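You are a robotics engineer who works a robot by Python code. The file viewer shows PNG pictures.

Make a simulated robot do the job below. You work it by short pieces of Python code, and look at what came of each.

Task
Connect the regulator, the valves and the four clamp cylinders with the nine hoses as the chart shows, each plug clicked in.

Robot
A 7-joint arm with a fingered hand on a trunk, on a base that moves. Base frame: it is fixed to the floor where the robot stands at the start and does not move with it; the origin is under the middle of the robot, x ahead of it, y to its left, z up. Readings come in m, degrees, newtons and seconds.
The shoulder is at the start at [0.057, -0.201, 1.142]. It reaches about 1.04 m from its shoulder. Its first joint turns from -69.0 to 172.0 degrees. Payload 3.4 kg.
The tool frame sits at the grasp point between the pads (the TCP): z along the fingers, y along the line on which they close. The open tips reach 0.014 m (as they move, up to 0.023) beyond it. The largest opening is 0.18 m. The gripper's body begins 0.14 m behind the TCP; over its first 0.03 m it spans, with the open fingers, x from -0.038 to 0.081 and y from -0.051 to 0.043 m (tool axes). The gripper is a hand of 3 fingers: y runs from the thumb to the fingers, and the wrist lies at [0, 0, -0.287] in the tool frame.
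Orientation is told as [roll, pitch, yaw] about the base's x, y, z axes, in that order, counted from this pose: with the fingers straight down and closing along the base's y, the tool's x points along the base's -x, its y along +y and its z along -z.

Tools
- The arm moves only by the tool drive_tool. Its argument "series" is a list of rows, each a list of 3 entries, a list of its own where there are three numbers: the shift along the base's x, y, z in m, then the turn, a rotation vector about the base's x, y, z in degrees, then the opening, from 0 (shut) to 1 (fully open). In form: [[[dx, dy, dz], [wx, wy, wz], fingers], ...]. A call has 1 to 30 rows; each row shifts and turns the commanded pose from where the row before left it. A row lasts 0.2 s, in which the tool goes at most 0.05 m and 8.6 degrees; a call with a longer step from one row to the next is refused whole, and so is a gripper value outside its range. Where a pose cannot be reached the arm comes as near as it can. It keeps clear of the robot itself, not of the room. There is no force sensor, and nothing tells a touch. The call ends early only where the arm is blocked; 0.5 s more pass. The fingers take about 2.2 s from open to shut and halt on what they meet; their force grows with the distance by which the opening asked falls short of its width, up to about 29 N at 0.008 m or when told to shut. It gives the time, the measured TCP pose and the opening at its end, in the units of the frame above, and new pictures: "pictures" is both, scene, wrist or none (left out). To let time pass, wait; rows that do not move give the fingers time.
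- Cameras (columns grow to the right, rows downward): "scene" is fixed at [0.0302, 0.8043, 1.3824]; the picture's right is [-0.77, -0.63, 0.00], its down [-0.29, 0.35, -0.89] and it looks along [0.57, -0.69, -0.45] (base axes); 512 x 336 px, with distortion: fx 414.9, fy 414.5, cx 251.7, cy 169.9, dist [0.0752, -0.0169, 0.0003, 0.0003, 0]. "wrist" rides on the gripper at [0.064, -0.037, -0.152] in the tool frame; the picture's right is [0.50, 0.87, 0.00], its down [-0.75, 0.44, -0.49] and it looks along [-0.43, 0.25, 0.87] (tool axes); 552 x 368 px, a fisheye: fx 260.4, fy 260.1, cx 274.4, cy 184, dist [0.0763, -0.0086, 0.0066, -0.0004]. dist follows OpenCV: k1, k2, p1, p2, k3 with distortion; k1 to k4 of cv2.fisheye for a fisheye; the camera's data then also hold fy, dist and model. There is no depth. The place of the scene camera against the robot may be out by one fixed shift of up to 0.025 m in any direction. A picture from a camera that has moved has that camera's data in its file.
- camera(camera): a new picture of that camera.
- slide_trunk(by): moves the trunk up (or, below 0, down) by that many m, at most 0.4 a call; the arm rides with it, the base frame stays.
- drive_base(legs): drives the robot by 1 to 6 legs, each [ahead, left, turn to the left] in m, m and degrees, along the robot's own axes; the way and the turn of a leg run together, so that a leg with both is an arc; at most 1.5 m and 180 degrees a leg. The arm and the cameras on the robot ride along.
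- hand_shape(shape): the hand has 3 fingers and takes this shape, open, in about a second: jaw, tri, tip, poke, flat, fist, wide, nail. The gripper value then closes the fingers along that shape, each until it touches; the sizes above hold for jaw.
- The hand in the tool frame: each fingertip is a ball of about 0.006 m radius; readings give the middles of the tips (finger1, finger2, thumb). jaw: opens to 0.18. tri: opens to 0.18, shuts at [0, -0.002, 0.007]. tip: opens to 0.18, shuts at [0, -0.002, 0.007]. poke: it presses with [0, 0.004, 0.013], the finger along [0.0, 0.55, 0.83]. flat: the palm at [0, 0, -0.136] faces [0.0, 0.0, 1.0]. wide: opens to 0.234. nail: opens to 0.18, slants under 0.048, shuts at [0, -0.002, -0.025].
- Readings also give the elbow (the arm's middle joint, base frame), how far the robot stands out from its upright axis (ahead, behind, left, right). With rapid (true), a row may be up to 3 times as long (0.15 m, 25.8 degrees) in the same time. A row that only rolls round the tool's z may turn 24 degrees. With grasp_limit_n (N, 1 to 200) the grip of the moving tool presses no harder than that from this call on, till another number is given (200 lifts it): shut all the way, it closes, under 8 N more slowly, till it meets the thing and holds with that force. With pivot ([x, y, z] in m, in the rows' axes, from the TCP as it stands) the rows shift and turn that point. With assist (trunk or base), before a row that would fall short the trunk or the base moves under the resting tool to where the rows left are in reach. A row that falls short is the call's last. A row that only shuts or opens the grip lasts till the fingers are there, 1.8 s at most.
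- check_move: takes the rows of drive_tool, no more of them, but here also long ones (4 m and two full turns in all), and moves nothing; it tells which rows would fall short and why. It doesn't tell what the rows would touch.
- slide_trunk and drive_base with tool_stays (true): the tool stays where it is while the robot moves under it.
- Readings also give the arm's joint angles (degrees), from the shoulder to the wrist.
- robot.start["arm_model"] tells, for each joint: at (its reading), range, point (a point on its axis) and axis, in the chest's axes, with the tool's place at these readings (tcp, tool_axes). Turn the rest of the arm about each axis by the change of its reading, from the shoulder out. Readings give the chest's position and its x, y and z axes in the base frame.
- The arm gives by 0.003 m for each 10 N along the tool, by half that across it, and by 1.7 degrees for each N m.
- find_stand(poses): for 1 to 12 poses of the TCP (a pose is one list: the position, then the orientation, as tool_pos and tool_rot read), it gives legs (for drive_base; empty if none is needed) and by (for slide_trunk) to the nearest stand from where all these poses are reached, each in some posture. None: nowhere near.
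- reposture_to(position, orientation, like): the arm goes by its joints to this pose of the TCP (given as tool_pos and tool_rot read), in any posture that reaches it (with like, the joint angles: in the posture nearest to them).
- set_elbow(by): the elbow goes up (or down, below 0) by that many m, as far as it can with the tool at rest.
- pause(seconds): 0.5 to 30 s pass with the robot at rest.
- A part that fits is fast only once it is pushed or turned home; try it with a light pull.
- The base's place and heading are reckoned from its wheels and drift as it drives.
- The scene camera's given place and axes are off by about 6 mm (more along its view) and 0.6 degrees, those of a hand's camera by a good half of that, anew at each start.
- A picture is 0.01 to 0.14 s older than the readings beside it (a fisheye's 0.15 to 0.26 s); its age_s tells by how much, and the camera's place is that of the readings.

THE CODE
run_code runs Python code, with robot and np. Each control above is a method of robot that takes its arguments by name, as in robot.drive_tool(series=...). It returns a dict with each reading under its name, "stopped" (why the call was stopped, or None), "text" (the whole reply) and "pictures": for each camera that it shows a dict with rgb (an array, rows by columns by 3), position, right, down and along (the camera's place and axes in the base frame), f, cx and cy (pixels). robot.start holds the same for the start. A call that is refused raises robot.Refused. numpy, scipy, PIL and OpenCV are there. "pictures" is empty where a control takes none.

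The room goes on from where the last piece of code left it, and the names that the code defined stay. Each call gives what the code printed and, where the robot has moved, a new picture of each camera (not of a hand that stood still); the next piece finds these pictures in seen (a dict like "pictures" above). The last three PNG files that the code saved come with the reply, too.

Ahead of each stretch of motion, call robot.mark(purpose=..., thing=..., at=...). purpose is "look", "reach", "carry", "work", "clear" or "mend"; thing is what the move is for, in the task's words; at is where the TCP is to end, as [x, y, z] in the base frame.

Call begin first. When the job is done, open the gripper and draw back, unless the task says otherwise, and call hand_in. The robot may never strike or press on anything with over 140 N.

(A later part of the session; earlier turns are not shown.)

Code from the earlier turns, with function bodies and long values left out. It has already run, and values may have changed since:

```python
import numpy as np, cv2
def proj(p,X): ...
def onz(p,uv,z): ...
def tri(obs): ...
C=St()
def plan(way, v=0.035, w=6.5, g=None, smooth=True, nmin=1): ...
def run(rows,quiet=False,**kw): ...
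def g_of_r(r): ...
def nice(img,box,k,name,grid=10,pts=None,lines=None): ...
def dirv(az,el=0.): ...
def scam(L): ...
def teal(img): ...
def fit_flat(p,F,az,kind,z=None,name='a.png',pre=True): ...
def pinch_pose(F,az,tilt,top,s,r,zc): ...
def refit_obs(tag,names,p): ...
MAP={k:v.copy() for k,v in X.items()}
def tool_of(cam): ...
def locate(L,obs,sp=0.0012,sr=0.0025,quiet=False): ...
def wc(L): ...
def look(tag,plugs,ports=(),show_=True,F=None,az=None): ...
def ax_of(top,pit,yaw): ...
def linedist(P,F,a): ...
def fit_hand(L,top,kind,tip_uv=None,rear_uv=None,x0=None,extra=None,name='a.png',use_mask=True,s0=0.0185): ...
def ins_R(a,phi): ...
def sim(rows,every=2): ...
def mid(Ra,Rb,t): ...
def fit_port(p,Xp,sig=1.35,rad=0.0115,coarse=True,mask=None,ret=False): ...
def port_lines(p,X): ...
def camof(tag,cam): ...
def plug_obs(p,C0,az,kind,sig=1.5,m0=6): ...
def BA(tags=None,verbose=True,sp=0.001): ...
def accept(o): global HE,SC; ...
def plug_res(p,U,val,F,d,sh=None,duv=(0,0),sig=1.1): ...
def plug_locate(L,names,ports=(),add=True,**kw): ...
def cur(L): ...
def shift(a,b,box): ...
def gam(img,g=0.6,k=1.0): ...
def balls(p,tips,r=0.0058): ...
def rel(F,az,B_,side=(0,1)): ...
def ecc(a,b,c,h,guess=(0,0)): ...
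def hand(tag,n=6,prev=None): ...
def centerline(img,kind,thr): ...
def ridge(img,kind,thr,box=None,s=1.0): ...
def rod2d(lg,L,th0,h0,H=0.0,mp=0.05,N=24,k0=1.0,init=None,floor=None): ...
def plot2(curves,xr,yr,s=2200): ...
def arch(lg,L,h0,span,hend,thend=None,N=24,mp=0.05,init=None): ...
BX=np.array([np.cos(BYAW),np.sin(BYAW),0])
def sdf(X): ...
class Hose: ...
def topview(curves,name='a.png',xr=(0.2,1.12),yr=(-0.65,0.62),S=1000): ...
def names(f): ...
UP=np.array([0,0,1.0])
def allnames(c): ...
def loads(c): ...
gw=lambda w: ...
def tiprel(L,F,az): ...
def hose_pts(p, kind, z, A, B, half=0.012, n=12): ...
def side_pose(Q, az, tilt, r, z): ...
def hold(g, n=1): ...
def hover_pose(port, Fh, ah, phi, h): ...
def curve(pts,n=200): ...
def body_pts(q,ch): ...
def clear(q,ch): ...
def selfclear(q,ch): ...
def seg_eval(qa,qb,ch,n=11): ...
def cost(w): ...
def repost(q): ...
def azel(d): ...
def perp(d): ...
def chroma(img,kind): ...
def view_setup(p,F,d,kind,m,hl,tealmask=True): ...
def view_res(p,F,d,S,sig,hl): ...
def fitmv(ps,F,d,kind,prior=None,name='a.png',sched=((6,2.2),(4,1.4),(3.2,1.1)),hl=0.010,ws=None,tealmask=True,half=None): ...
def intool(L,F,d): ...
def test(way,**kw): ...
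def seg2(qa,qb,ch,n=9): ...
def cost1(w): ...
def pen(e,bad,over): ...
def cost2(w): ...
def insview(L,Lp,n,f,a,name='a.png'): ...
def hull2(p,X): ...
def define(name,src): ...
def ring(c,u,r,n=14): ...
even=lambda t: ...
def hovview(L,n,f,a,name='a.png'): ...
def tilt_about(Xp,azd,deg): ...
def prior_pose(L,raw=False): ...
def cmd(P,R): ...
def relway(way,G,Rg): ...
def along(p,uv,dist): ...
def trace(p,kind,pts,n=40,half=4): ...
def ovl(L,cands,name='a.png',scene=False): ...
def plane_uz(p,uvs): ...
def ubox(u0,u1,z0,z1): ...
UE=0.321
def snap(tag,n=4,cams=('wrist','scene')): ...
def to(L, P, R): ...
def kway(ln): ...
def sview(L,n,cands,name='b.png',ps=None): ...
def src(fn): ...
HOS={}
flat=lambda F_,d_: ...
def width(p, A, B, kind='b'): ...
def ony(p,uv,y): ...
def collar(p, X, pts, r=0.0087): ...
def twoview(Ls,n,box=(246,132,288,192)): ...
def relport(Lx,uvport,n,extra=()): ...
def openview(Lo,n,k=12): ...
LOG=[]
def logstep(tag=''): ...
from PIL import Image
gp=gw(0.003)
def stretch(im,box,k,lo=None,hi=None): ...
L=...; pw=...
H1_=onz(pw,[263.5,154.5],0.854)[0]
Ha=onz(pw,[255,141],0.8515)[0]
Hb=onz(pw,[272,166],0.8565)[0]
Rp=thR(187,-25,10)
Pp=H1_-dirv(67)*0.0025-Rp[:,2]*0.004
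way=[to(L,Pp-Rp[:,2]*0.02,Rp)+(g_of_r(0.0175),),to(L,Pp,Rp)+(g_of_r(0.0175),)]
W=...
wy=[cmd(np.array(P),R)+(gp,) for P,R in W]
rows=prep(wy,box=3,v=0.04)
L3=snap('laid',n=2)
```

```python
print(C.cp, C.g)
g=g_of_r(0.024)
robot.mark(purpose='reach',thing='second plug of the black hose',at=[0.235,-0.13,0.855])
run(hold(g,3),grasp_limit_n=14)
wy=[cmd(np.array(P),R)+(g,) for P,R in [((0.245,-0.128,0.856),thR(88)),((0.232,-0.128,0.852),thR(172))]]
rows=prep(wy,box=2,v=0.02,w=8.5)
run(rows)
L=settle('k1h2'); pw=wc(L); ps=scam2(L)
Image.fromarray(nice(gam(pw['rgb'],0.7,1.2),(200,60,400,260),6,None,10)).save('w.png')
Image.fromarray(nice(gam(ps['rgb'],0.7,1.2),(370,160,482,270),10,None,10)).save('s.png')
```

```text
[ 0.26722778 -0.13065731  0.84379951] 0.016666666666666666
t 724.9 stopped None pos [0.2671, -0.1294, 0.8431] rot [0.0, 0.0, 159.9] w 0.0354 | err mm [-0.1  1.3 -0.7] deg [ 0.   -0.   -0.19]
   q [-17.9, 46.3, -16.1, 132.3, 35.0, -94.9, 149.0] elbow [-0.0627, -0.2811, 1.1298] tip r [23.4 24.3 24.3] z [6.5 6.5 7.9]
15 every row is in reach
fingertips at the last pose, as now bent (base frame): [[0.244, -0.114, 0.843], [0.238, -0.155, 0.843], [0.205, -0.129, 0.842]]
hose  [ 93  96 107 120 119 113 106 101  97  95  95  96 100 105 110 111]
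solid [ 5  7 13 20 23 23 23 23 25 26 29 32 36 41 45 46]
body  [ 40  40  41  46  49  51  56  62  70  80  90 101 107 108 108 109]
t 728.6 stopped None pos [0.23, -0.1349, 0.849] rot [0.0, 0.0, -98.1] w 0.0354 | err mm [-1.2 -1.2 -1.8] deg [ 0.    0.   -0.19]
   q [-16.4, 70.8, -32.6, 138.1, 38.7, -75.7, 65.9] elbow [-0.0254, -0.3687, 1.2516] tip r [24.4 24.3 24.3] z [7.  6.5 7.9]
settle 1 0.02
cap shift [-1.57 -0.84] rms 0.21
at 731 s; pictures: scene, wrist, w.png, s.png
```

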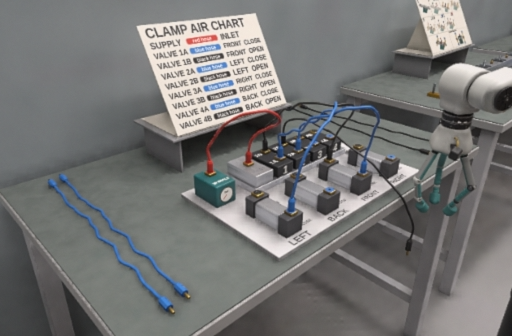

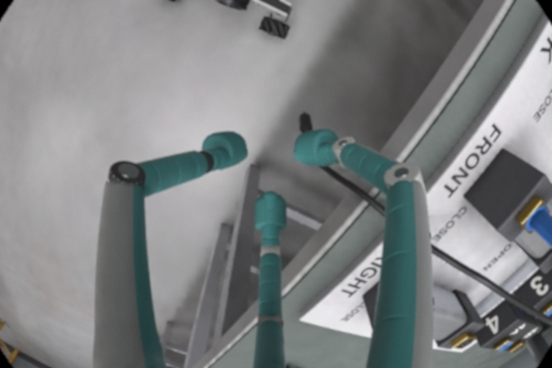

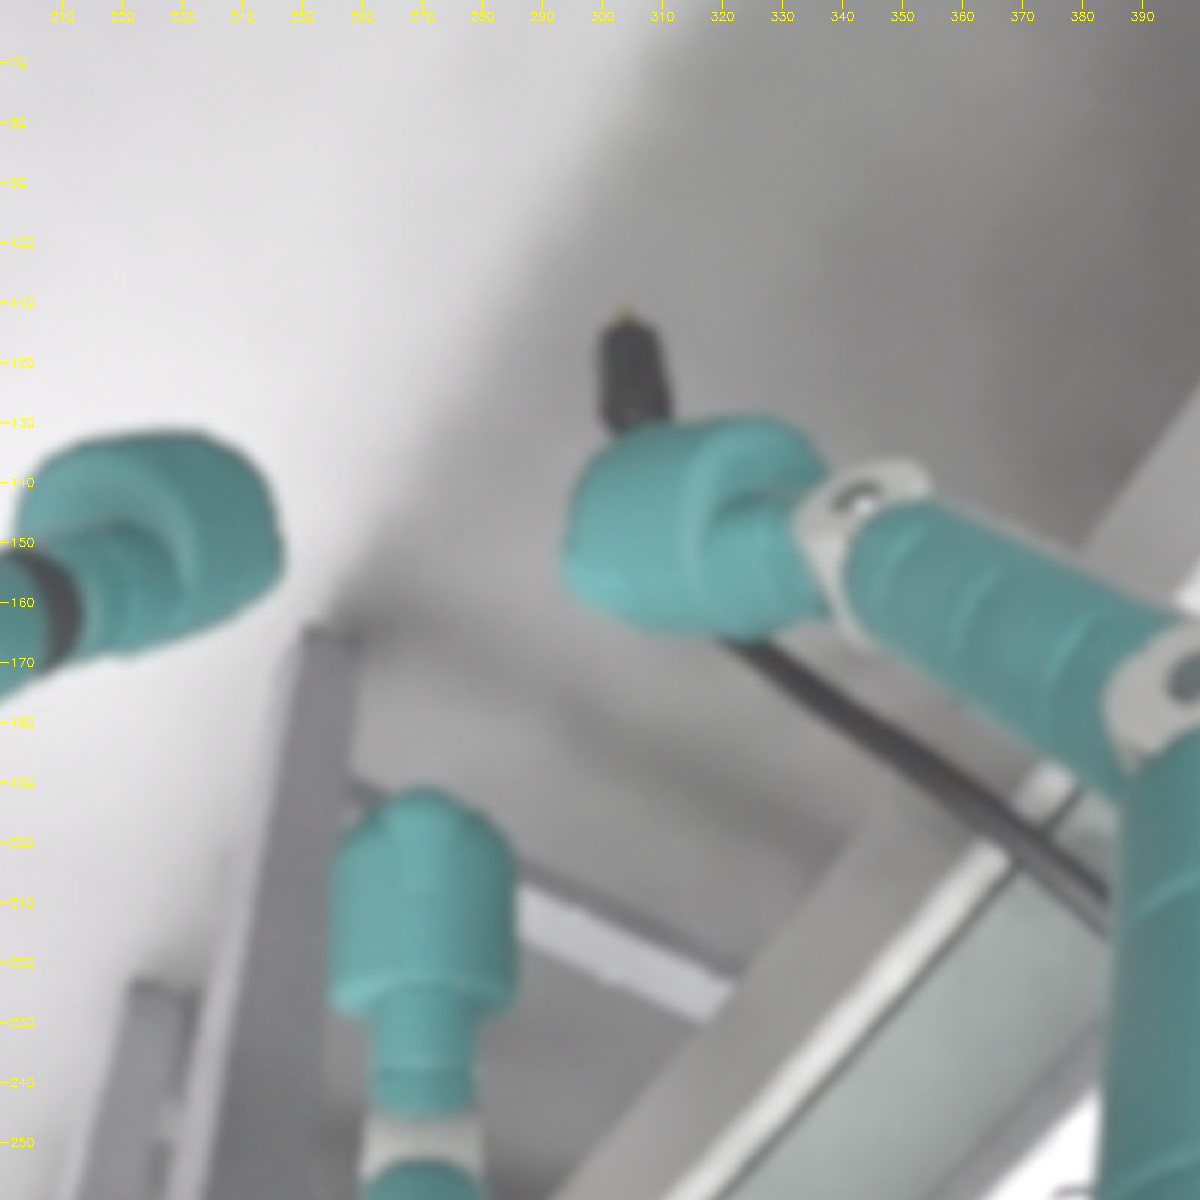

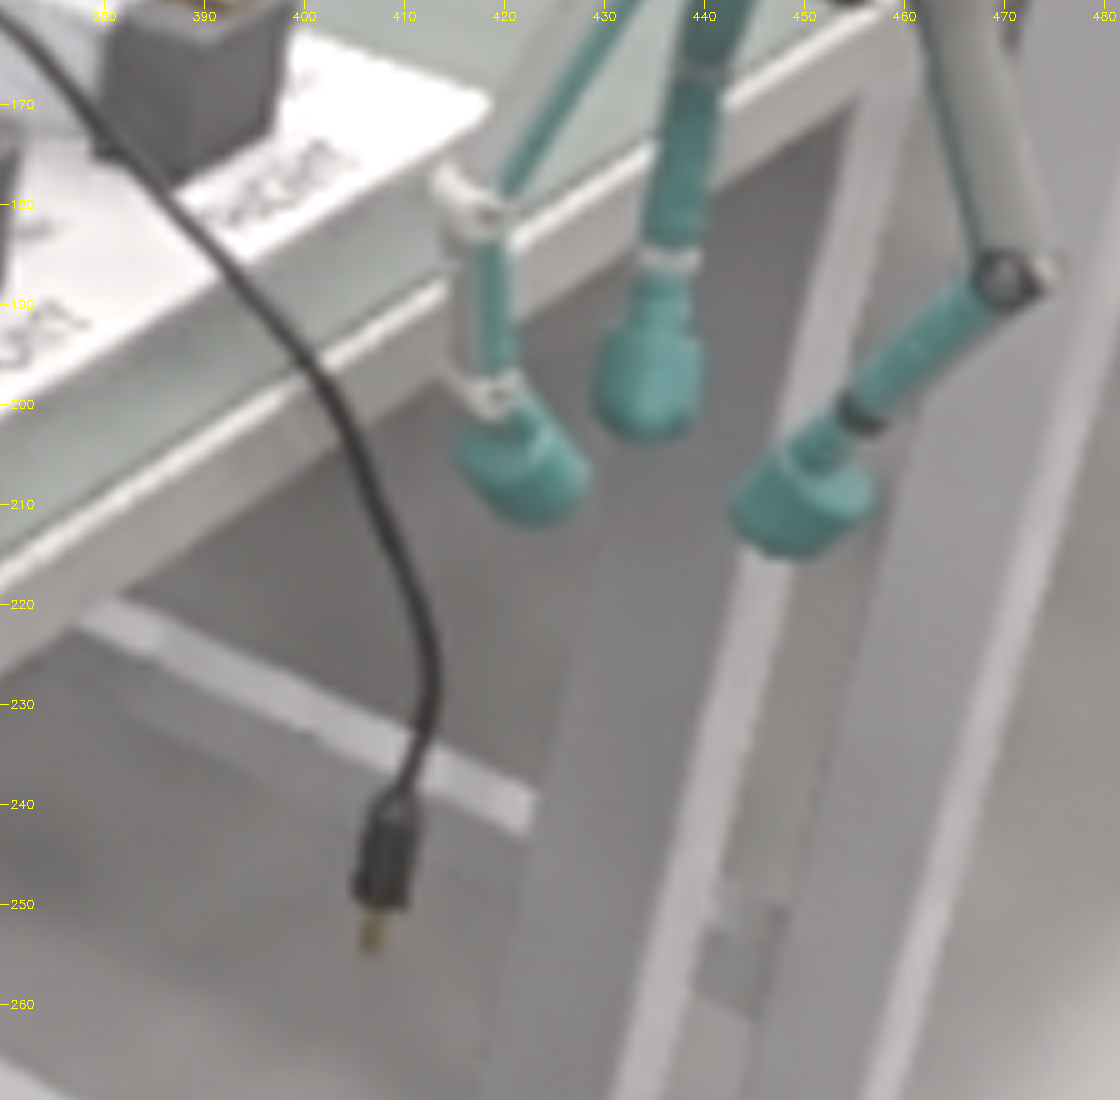

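```python
F0=tri([(pw,[304.3,118]),(ps,[407.5,250])]); Rr=tri([(pw,[306,130.5]),(ps,[409.7,239])]); print(F0,Rr)
F,d=fit2([pw,ps],F0[0],F0[0]-Rr[0],'k',off=[0.02,0.6],ws=[1,0.5])
Bs=[(409.7,239),(412,233),(412.8,227),(411,219),(407.5,210),(404,202),(400,195),(392,185),(380,173)]
M=match3(pw,[(325,168),(340,178),(355,188),(370,199),(383,209)],ps,Bs); print(M.round(4)); print(F@BX-UE)
print([ony(ps,u,F[1])[0].round(3) for u in Bs[:4]])
```

```text
(array([ 0.26600627, -0.11559379,  0.70191419]), [array([-0.9, -0.3]), array([-0.5, -0.2])]) (array([ 0.26751086, -0.12162755,  0.73210344]), [array([-0.7, -0.2]), array([-0.3, -0.2])])
F [ 0.2666 -0.1147  0.7046] az,el [106.3 -73.5] sd [0.7 0.8 2.5] [2.8 1.8] rad/off [-0.05  0.    0.   -0.02  0.51  0.23] cost 24
[[ 0.2834 -0.1309  0.7968  0.055 ]
 [ 0.2923 -0.1276  0.8153  0.0722]
 [ 0.301  -0.1251  0.8305  0.0076]
 [ 0.3103 -0.1241  0.8429  0.0447]
 [ 0.3198 -0.1245  0.851   0.0703]]
-0.04164791651998556
[np.float64(0.265), np.float64(0.263), np.float64(0.264), np.float64(0.272)]
at 731 s; pictures: a.png
```

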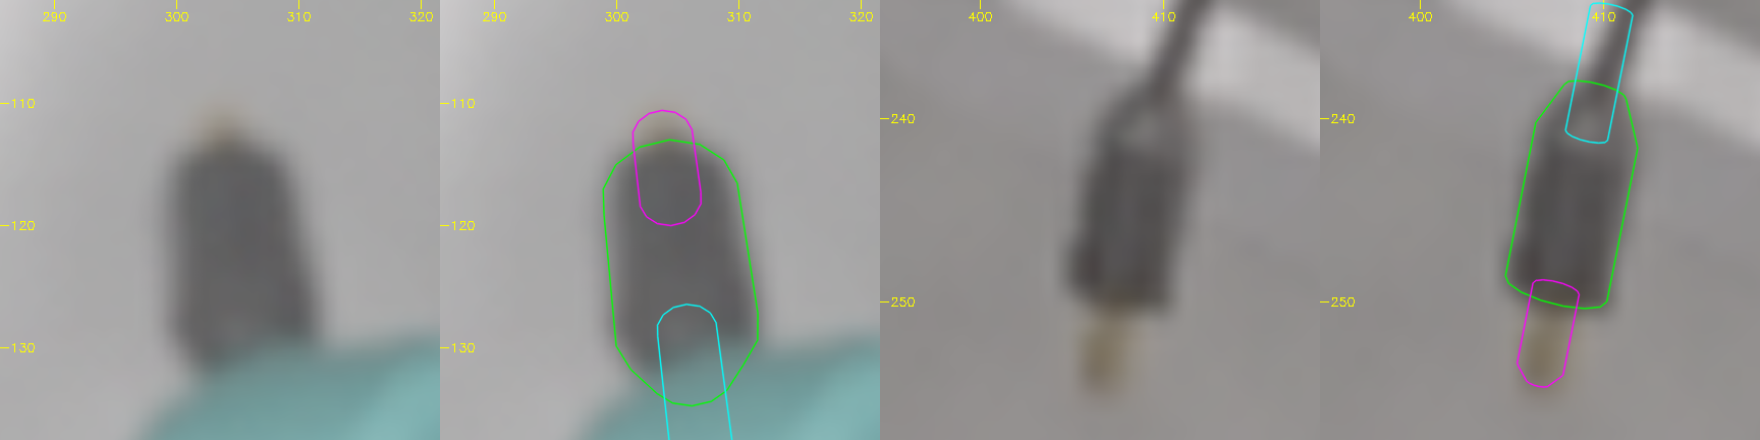

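```python
def graspR(d,th,pit):
    u=dirv(th); u=u-d*(u@d); u/=np.linalg.norm(u); z=d*np.cos(np.radians(pit))-u*np.sin(np.radians(pit)); return frame_top(z,u)
HOS['B']=np.vstack([F-d*0.03,[0.268,-0.128,0.755],[0.272,-0.131,0.775],M[:,:3],[0.36,-0.124,0.875]])
for th,pit in ((170,12),(180,12),(170,15)):
    Rg=graspR(d,th,pit); Pg=encl_pose(F,d,Rg,0.0145); print(th,pit,Pg.round(4),np.round(azel(Rg[:,2]),1))
    via=[(np.array([0.25,-0.134,0.79]),graspR(d,th,pit))]
    way=[to(L,P,R)+(g_of_r(0.024),) for P,R in via]+[to(L,Pg-Rg[:,2]*0.028,Rg)+(g_of_r(0.023),),to(L,Pg,Rg)+(g_of_r(0.021),)]
    rows=prep(way,box=2,v=0.024)
```

```text
170 12 [ 0.2669 -0.1202  0.7247] [ 62.  -74.4]
8 every row is in reach
fingertips at the last pose, as now bent (base frame): [[0.283, -0.106, 0.724], [0.275, -0.145, 0.713], [0.242, -0.118, 0.714]]
hose  [46 42 32 20 10 10 10 11 11]
solid [46 43 33 24 17 10  5  3  3]
body  [109 111 111  95  79  60  42  29  25]
180 12 [ 0.2669 -0.1204  0.7247] [ 64.5 -72.5]
8 every row is in reach
fingertips at the last pose, as now bent (base frame): [[0.279, -0.103, 0.725], [0.278, -0.144, 0.713], [0.242, -0.122, 0.713]]
hose  [46 43 34 22 11  9 10 11 14]
solid [46 42 31 21 12  5  2  5  7]
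body  [109 111 111  96  80  62  44  31  27]
170 15 [ 0.2666 -0.1201  0.7247] [ 52.  -73.3]
8 every row is in reach
fingertips at the last pose, as now bent (base frame): [[0.283, -0.106, 0.725], [0.275, -0.145, 0.714], [0.243, -0.118, 0.713]]
hose  [46 42 32 20 10 10 10 11 13]
solid [46 43 34 25 20 14 10  8  7]
body  [109 111 112  98  83  65  47  34  30]
at 731 s; pictures: scene, wrist
```

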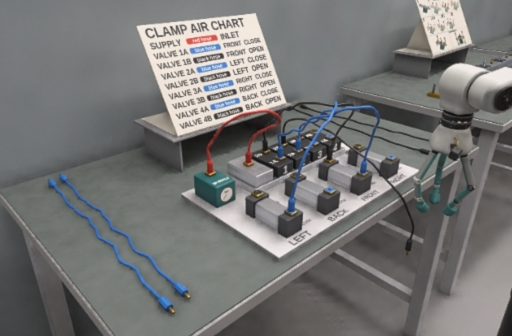

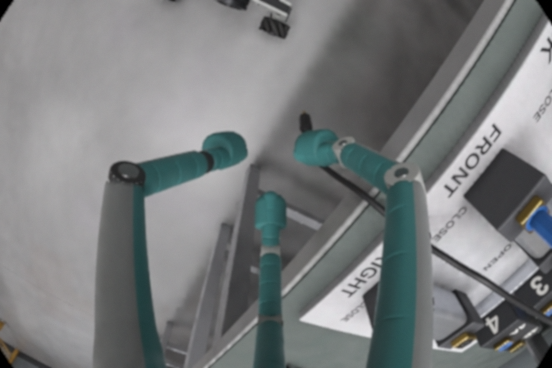

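```python
Rg=graspR(d,174,14.5)
L2,F2,d2=reach(L,F,d,Rg,allh(),'k',via=[(np.array([0.248,-0.134,0.79]),Rg)],s=0.0145,what='second plug of the black hose')
```

```text
8 True every row is in reach
fingertips at the last pose, as now bent (base frame): [[0.281, -0.105, 0.725] hose/table clear [10 10] [13 10]
t 732.8 stopped None pos [0.2658, -0.1257, 0.7253] rot [8.4, 15.1, -95.9] w 0.0301 | err mm [-1.3 -0.2 -0.2] deg [-0.28 -0.03 -0.16]
   q [-19.7, 61.9, -34.8, 115.6, 37.7, -44.1, 50.2] elbow [-0.0511, -0.3432, 1.2007] tip r [22.3 21.7 22.2] z [6.7 7.1 6.7]
cap shift [-1.49 -1.19] rms 0.26
F [ 0.2658 -0.1142  0.703 ] az,el [106.2 -73.7] sd [0.5 0.3 1.4] [0.6 0.5] rad/off [-0.04  0.   -0.   -0.01  0.3   0.08] cost 60
in tool: s 17.1 off [-1.9 -1.1] alpha 14.5 dir -90
at 733 s; pictures: scene, wrist, a.png
```

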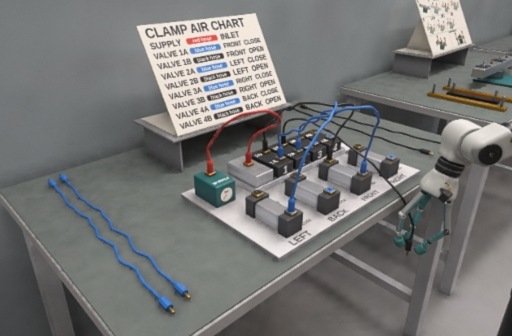

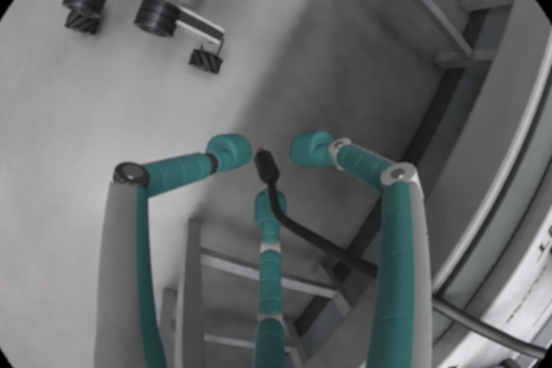

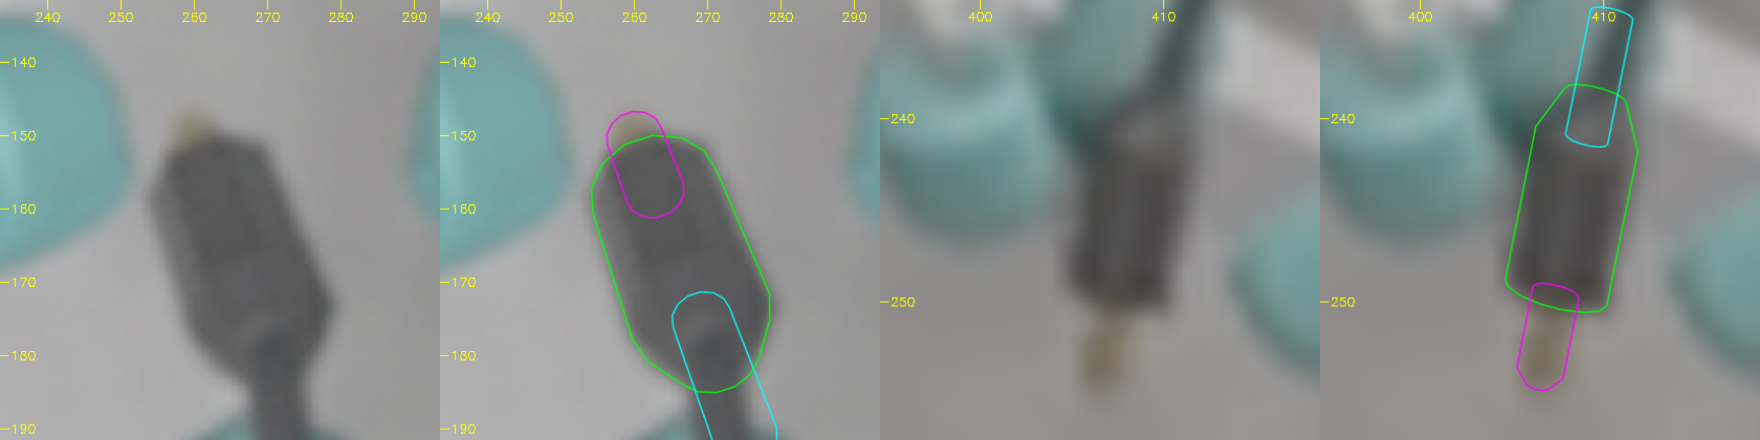

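```python
L3=light(L2,F2,d2,s=0.0138,pit=14)
```

```text
shift [-1.6 -0.8 -4.2]
t 733.6 stopped None pos [0.2636, -0.1253, 0.7213] rot [8.3, 15.1, -95.9] w 0.0229 | err mm [-1.9  1.   0. ] deg [-0.27  0.07 -0.13]
   q [-19.8, 61.6, -35.0, 115.0, 37.4, -43.7, 49.9] elbow [-0.0532, -0.3423, 1.2024] tip r [16.3 15.7 17.7] z [6.6 6.4 6.8]
t 735.1 stopped None pos [0.2638, -0.1253, 0.7214] rot [8.3, 15.1, -96.0] w 0.013 | err mm [-1.7  1.   0.1] deg [-0.27  0.07 -0.23]
   q [-19.8, 61.6, -35.0, 115.0, 37.4, -43.7, 49.9] elbow [-0.0532, -0.3423, 1.2024] tip r [11.4 12.6 11.9] z [7.7 6.3 7.4]
tips r [11.4 12.6 11.9] az off [-1. -2.  2.]
at 735 s; pictures: scene, wrist, a.png
```

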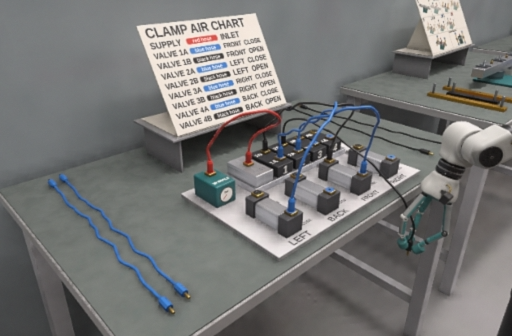

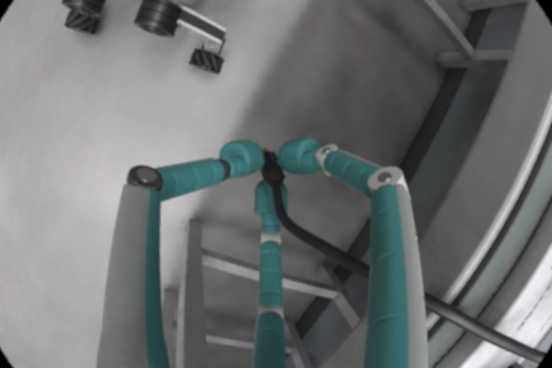

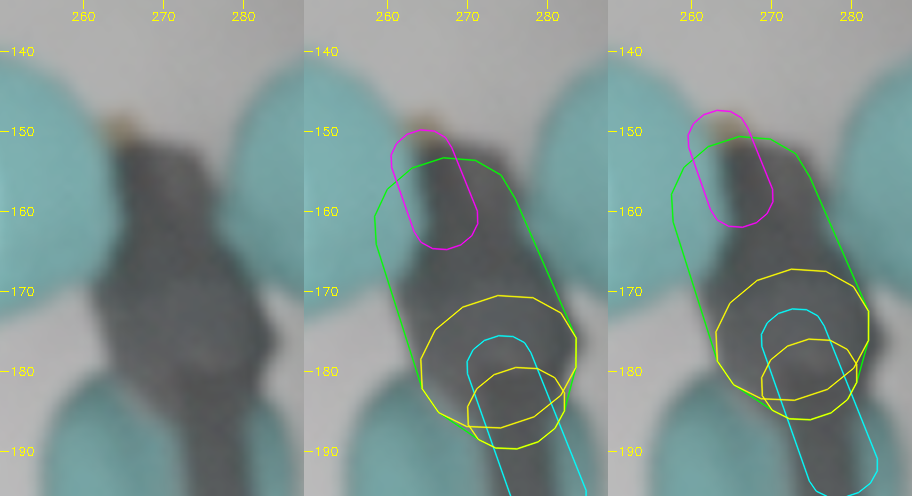

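```python
HOS.pop('B',None)
print([(i,e['tag'],np.round(e['p'],2).tolist()) for i,e in enumerate(LOG) if 'wrist' in e and e['p'][2]>1.05])
def hosview(p,box,k,keys=None,g=0.75):
    cols={'R':(255,255,0),'H1':(0,255,0),'K1':(255,0,255),'H2':(0,255,255),'K2':(255,128,0),'H3':(255,255,255),'K3':(255,0,0),'H4':(128,255,128),'B':(255,255,255)}
    return nice(gam(p['rgb'],g,1.1),box,k,None,20,lines=[(proj(p,v),cols.get(n,(255,255,255))) for n,v in HOS.items() if keys is None or n in keys])
Image.fromarray(hosview(scam(L3),(195,90,395,230),8)).save('s.png')
E=[e for e in LOG if 'wrist' in e and e['p'][2]>1.05]
```

```text
[(23, 'afterLC', [0.37, 0.24, 1.06]), (30, 'pre2B', [0.48, -0.14, 1.08]), (31, 'drop', [0.48, -0.14, 1.08]), (36, 'lift', [0.42, -0.24, 1.28]), (37, 'lift', [0.74, -0.4, 1.38]), (43, 'top', [0.43, -0.37, 1.33]), (44, 'top2', [0.43, -0.37, 1.33]), (45, 'drop2', [0.43, -0.37, 1.33]), (49, 'lift', [0.43, -0.3, 1.12])]
at 735 s; pictures: s.png
```

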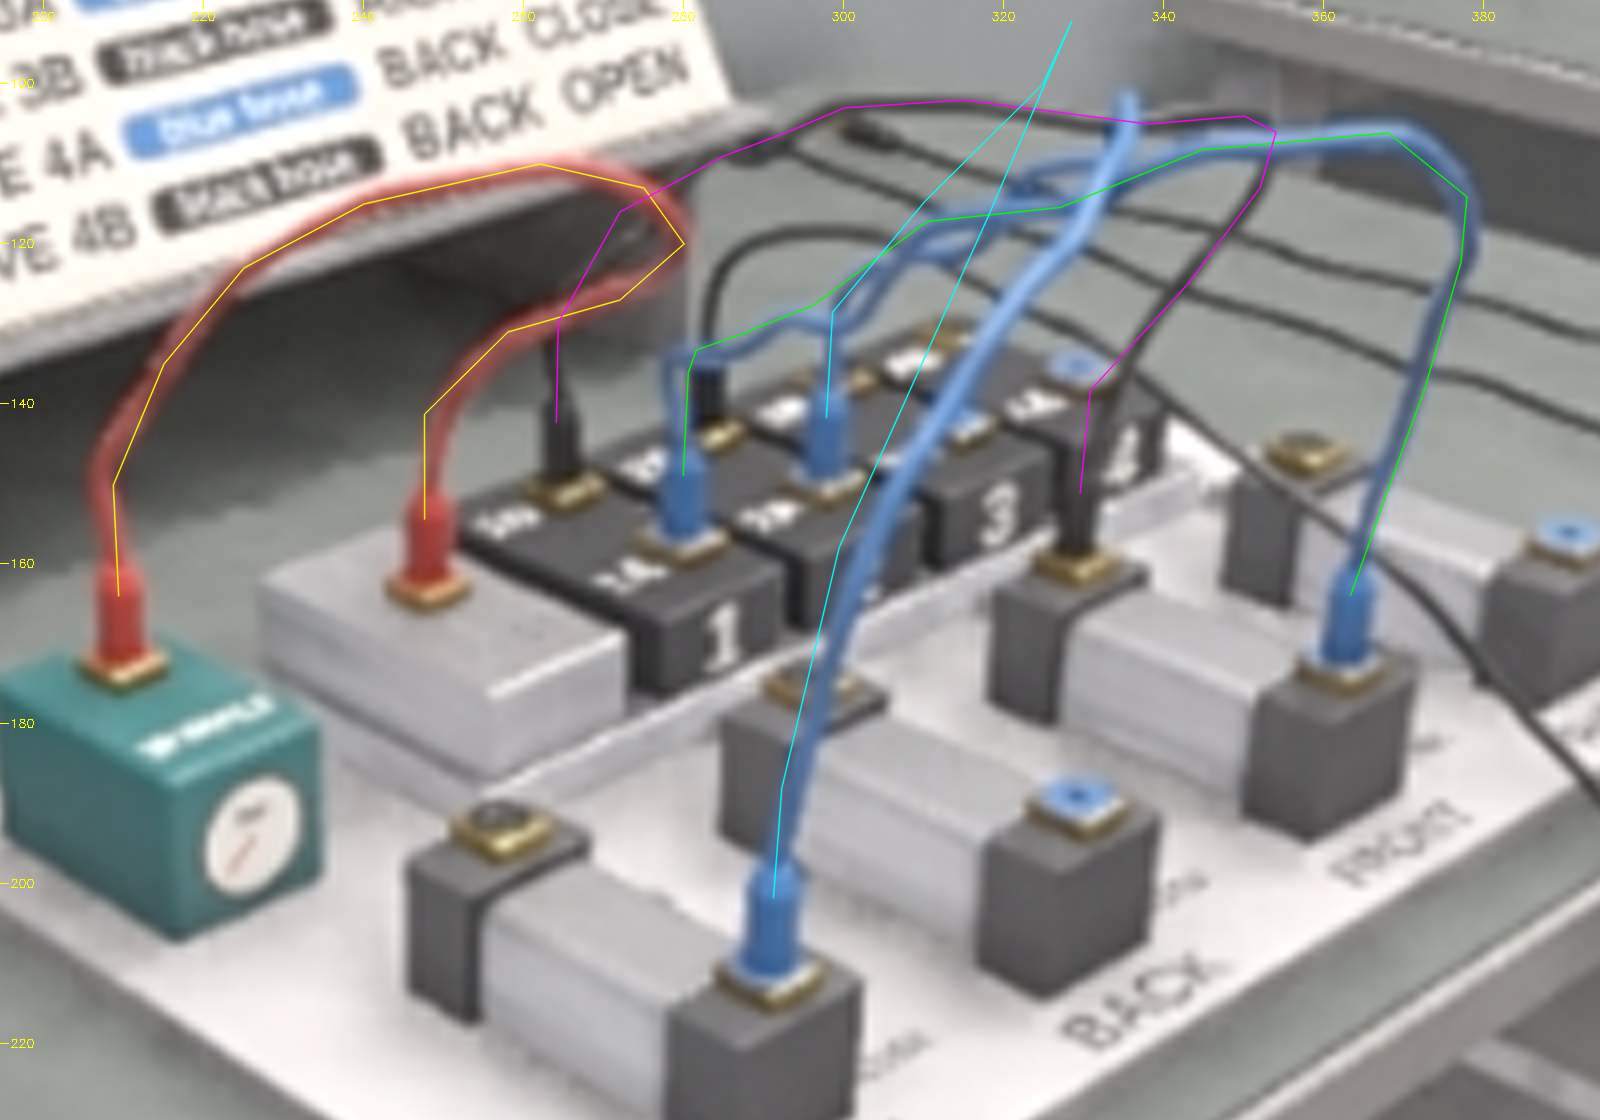

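```python
p36=wc(LOG[36]); ps=scam(L3)
Image.fromarray(hosview(p36,(330,80,510,280),7)).save('w.png')
B1=[(298.5,138),(299,131),(303,127),(308,121.5),(316,120),(321,114),(326,110.5),(331,109.5),(334,106),(335.5,101)]
B2=[(335.5,101),(334,108),(328,119),(320,129),(312,142),(304,158),(298,176),(293,197)]
print(match3(p36,[(390,176),(402,179),(413,182),(428,183.5),(443,184),(467,185)],ps,B1).round(3))
print(match3(p36,[(475,186),(479,188),(473,182),(467,178),(460,172)],ps,B2).round(3))
```

```text
[[ 0.468 -0.029  1.067  0.766]
 [ 0.461 -0.011  1.074  0.004]
 [ 0.453  0.002  1.085  0.032]
 [ 0.444  0.03   1.081  0.019]
 [ 0.429  0.045  1.094  1.145]
 [ 0.408  0.077  1.104  3.523]]
[[0.417 0.161 1.039 0.041]
 [0.412 0.156 1.055 0.041]
 [0.418 0.18  1.01  0.044]
 [0.423 0.182 0.986 0.057]
 [0.427 0.186 0.953 0.107]]
at 735 s; pictures: w.png
```

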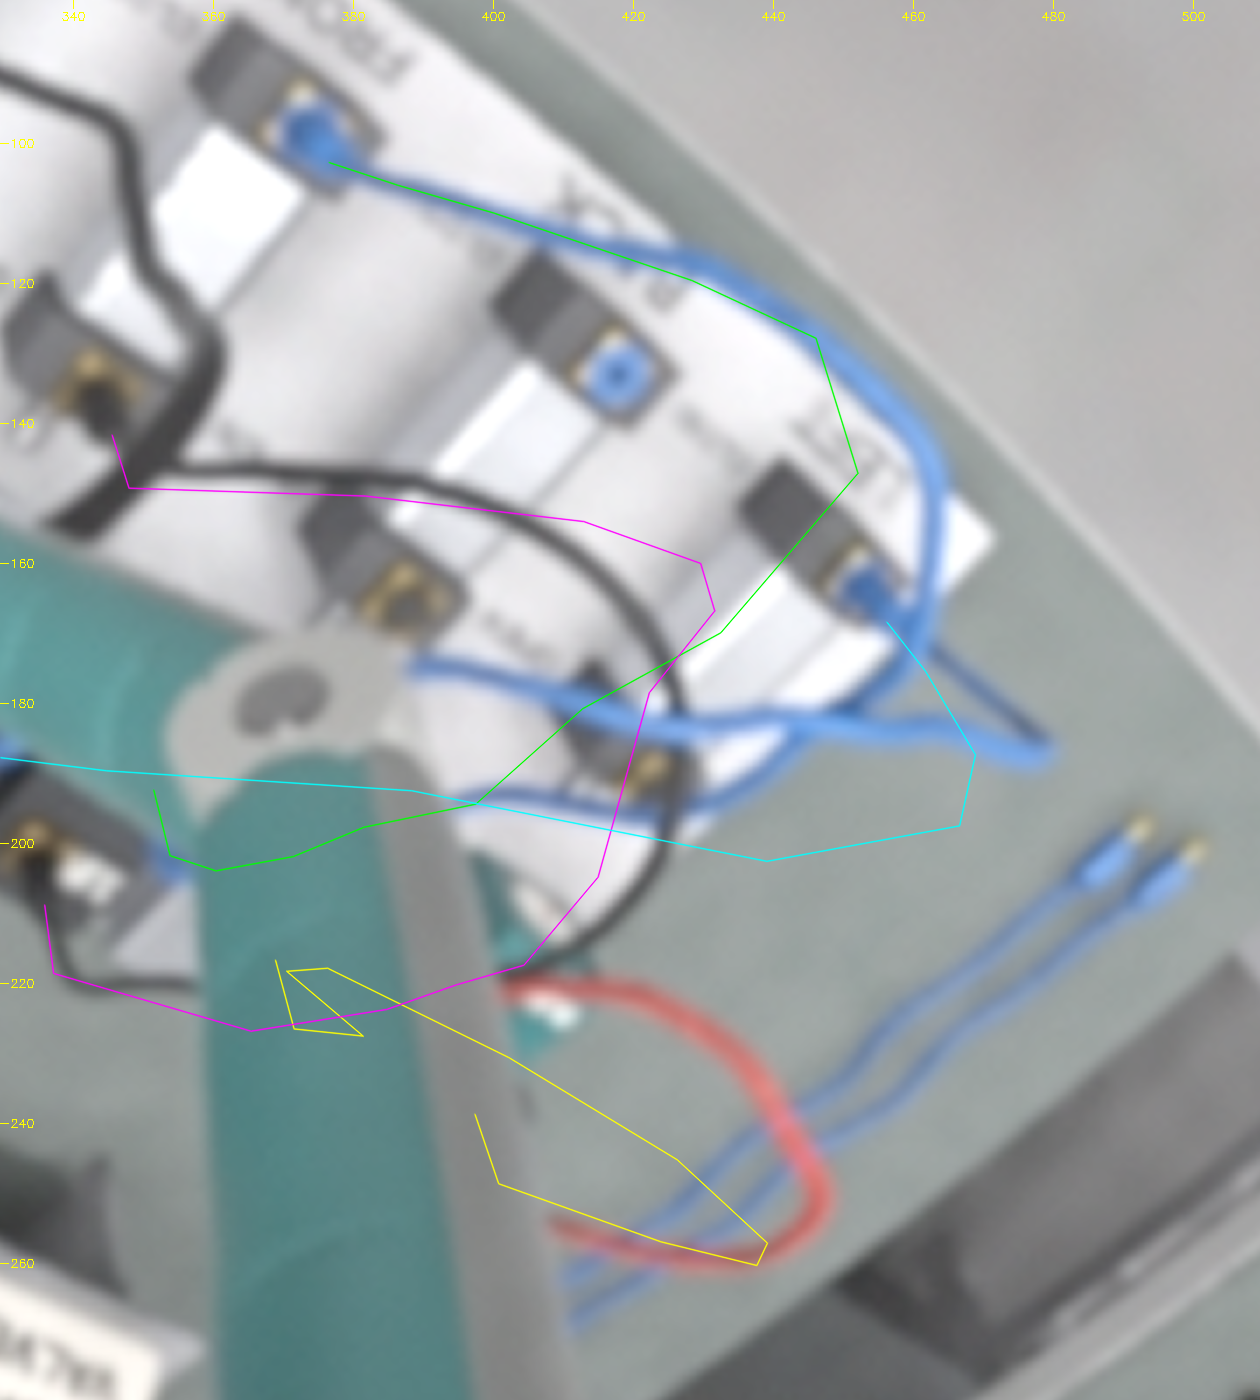

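```python
define('curvefit','''
def curvefit(P0,obs,n0,n1,Lh=0.52,N=22,ws=0.25,wl=0.004):
    # P0: start polyline; obs: list of (camera, points on the hose); both ends stand upright in their ports
    A=MAP[n0]+UP*0.029; B=MAP[n1]+UP*0.029; Q=polypts(np.array(P0,float),20); s=np.r_[0,np.cumsum(np.linalg.norm(np.diff(Q,axis=0),axis=1))]
    X0=np.c_[[np.interp(np.linspace(0,s[-1],N+1),s,Q[:,i]) for i in range(3)]].T[1:-1]
    def full(x): return np.vstack([A,x.reshape(-1,3),B])
    def dist(U,E):
        a=U[:-1][None]; b=(U[1:]-U[:-1])[None]; t=np.clip(((E[:,None]-a)*b).sum(2)/np.maximum((b*b).sum(2),1e-9),0,1)
        return np.linalg.norm(E[:,None]-a-t[...,None]*b,axis=2).min(1)
    def fun(x):
        X=full(x); D=np.diff(X,axis=0); l=np.linalg.norm(D,axis=1); T=np.vstack([UP,D/l[:,None],-UP])
        r=[np.diff(T,axis=0).ravel()/ws,(l-l.mean())/0.002,[(l.sum()-Lh)/0.012]]
        for p,E in obs: r.append(dist(proj(p,X),np.array(E,float))/1.0)
        return np.concatenate(r)
    r=least_squares(fun,X0.ravel(),diff_step=None,x_scale=0.01,max_nfev=60); X=full(r.x)
    print(n0,n1,'len %.3f cost %.1f'%(np.linalg.norm(np.diff(X,axis=0),axis=1).sum(),r.cost),'apex',X[X[:,2].argmax()].round(3)); return X
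''')
oH2=[(p36,[(390,175),(402,177),(413,181),(428,183.5),(443,182),(455,184),(467,184.5),(478,187.5),(470,179),(463,173)]),(ps,B1[1:]+B2[1:-1])]
oH1=[(p36,[(385,105),(400,110),(415,115),(430,118),(445,129),(458,141),(463,152),(461,170),(450,181),(438,190),(425,196),(410,194),(398,193)]),(ps,[(278.5,143),(279,135),(286,133.5),(293,130),(298,130),(304,124),(310,118),(320,116),(329,115),(338,111),(346,108),(360,107),(370,106.5),(376,112),(378.5,120),(374,133),(369,146),(365,157)])]
oK1=[(p36,[(356,146.5),(372,147),(390,149),(405,156),(418,167),(426,181),(426,196),(421,207),(410,215),(402,218),(356,220.5),(344,220.5),(339,215)]),(ps,[(263,133),(268,124),(275,118),(284,109.5),(292,107),(299,103),(312,102),(325,104),(340,105),(352,104.5),(353,110),(347,120),(339,130),(333,141)])]
oR=[(p36,[(403,221),(420,222),(432,228),(441,239),(447,251),(440,258),(425,258),(410,255)]),(ps,[(207,152),(209,143),(215,133),(226,122),(240,115),(255,111.5),(266,110.5),(276,114),(280,120),(275,126),(262,130),(253,136),(249,145)])]
NEW={}
NEW['H2']=curvefit([[0.588,-0.07,0.94],[0.585,-0.07,0.97],[0.53,-0.055,1.02],[0.468,-0.029,1.067],[0.444,0.03,1.09],[0.41,0.08,1.10],[0.412,0.156,1.055],[0.423,0.182,0.986],[0.429,0.192,0.938]],oH2,'2A','LC')
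NEW['H1']=curvefit(HOS['H1'],oH1,'1A','FC'); NEW['K1']=curvefit(HOS['K1'],oK1,'1B','FO'); NEW['R']=curvefit(HOS['R'],oR,'SUP','INL')
OLD=dict(HOS); HOS.update(NEW)
Image.fromarray(hosview(p36,(330,80,510,280),5)).save('w.png'); Image.fromarray(hosview(ps,(195,90,395,230),6)).save('s.png')
Image.fromarray(np.hstack([hosview(wc(LOG[45]),(380,0,552,150),4),hosview(wc(LOG[49]),(280,200,480,350),4)])).save('b.png')
for k,v in NEW.items(): print(k,v[::2].round(3).tolist())
```

```text
2A LC len 0.526 cost 13.0 apex [0.434 0.029 1.095]
1A FC len 0.524 cost 21.9 apex [0.375 0.037 1.104]
1B FO len 0.526 cost 14.9 apex [0.468 0.039 1.092]
SUP INL len 0.506 cost 17.3 apex [0.544 0.173 1.092]
H2 [[0.588, -0.07, 0.941], [0.571, -0.066, 0.984], [0.534, -0.061, 1.012], [0.5, -0.049, 1.043], [0.466, -0.026, 1.066], [0.447, 0.009, 1.092], [0.423, 0.05, 1.094], [0.413, 0.096, 1.085], [0.413, 0.14, 1.066], [0.416, 0.172, 1.03], [0.421, 0.187, 0.985], [0.429, 0.192, 0.938]]
H1 [[0.597, -0.001, 0.941], [0.586, 0.019, 0.98], [0.547, 0.028, 1.003], [0.507, 0.036, 1.028], [0.478, 0.056, 1.06], [0.435, 0.062, 1.079], [0.394, 0.05, 1.101], [0.361, 0.018, 1.1], [0.356, -0.016, 1.067], [0.369, -0.038, 1.026], [0.382, -0.054, 0.983], [0.395, -0.064, 0.938]]
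K1 [[0.656, -0.009, 0.941], [0.642, 0.0, 0.985], [0.607, 0.007, 1.018], [0.574, 0.021, 1.049], [0.535, 0.035, 1.073], [0.491, 0.044, 1.091], [0.448, 0.027, 1.09], [0.425, -0.014, 1.085], [0.431, -0.051, 1.059], [0.455, -0.071, 1.023], [0.479, -0.078, 0.982], [0.495, -0.077, 0.937]]
R [[0.665, 0.189, 0.948], [0.658, 0.198, 0.993], [0.631, 0.203, 1.03], [0.598, 0.201, 1.063], [0.561, 0.187, 1.087], [0.532, 0.154, 1.092], [0.52, 0.113, 1.075], [0.533, 0.073, 1.06], [0.563, 0.049, 1.035], [0.597, 0.048, 1.006], [0.631, 0.065, 0.982], [0.641, 0.078, 0.941]]
at 735 s; pictures: w.png, s.png, b.png
```

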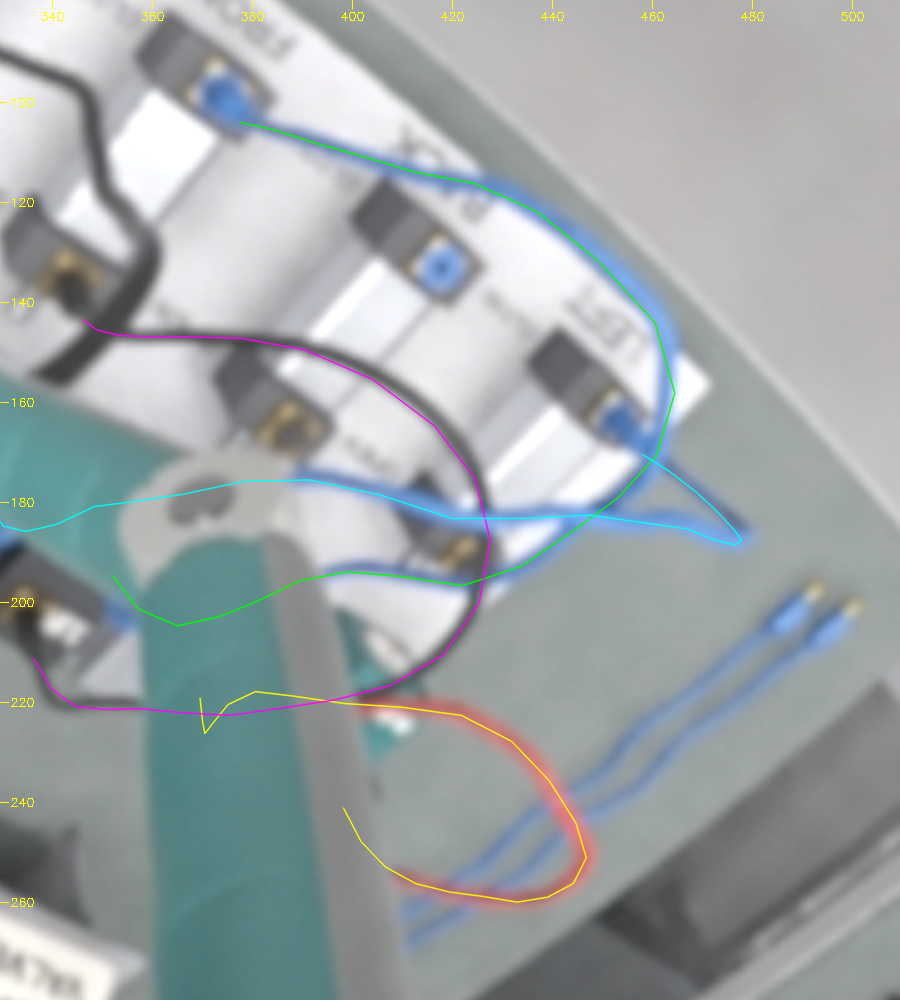

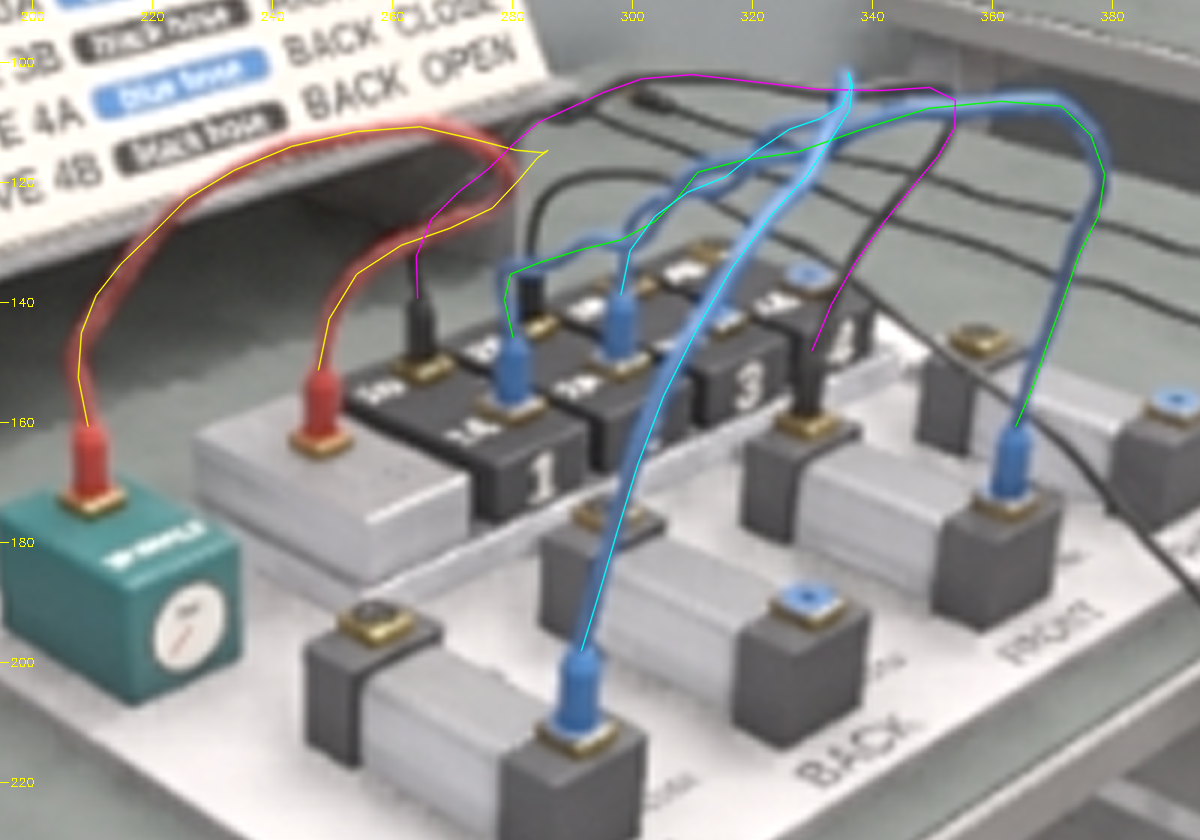

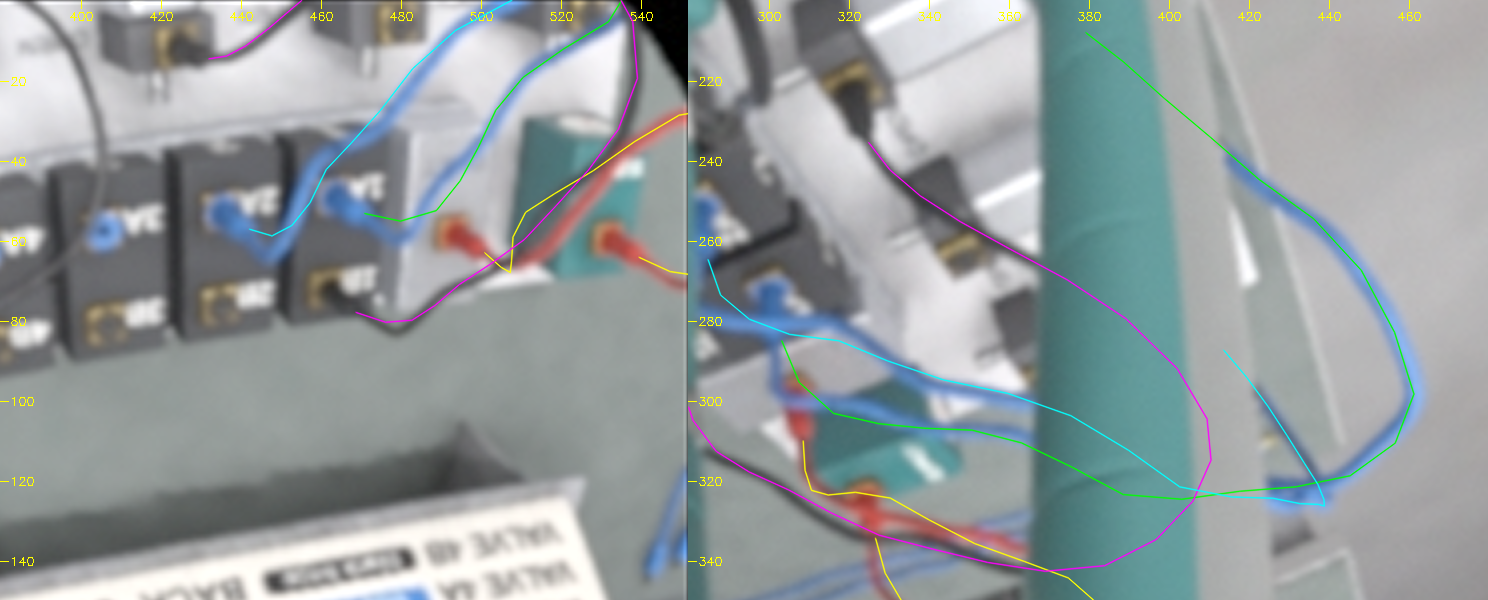

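```python
f,a=fa2(L3,14,15.5,0); th=112; Ph,Rh=hov('LO',f,a,th)
W=[((0.25,-0.13,0.78),Rg),((0.245,-0.135,0.89),thR(174,60,6)),((0.28,-0.16,1.03),thR(178)),((0.345,-0.125,1.15),thR(182,0,4)),((0.42,-0.01,1.172),thR(160,0,6)),((0.46,0.14,1.165),thR(128,-30,8)),((0.472,0.212,1.10),insR(a,114)),((0.485,0.212,1.02),Rh),(Ph+[-0.012,0.009,0.008],Rh),(Ph,Rh)]
wy=[cmd(np.array(P),R)+(0,) for P,R in W]
rows=prep(wy,box=3,v=0.04)
print(robot.check_move(series=longrows(wy+[cmd(*hov('LO',f,a,th,-0.025))+(0,)]))['text'][:200])
P_,R_,G_=poses_of(rows); Xh=allh(); print('tip',[round(1e3*np.linalg.norm(Xh-(lambda P,R:P+R@(f+a*0.014))(*uncmd(P,R)),axis=1).min()) for P,R in zip(P_,R_)])
print('dist to 2B',[round(1e3*np.linalg.norm(P-MAP['2B']-UP*0.03)) for P in P_])
```

```text
29 would fall short: row 3, 4, 5, 6, 7, 8, 9, 10 (row 3: joint 2, 4 at its end (1 is at the shoulder); short by 0.026 m and 1.0 degrees; another posture of the arm reaches the last pose; with assist the 
hose  [151 150 146 136 125 115 106  98  93  94  98  99 101 103  98  84  70  65  58  61  70  75  61  51  42  37  22  12   4   1]
solid [ 14  16  19  24  30  41  59  83 108 122 143 167 195 221 236 244 250 256 254 252 251 241 222 194 162 127  94  70  57  54]
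body  [139 139 140 138 135 126 119 117 124 135 148 161 175 186 187 182 179 175 174 174 181 183 170 149 125  96  63  34  16  10]
would fall short: row 3, 4, 5, 6, 7, 8, 9, 10, 11 (row 3: joint 2, 4 at its end (1 is at the shoulder); short by 0.026 m and 1.0 degrees; another posture of the arm reaches the last pose; with assist 
tip [285, 280, 268, 247, 224, 202, 184, 170, 159, 152, 143, 132, 122, 112, 99, 79, 60, 50, 41, 46, 59, 67, 70, 71, 69, 69, 75, 85, 96, 101]
dist to 2B [443, 441, 438, 430, 422, 414, 406, 398, 391, 386, 381, 375, 370, 365, 357, 345, 335, 330, 330, 336, 346, 355, 361, 361, 356, 342, 321, 300, 286, 281]
at 735 s; pictures: scene, wrist
```

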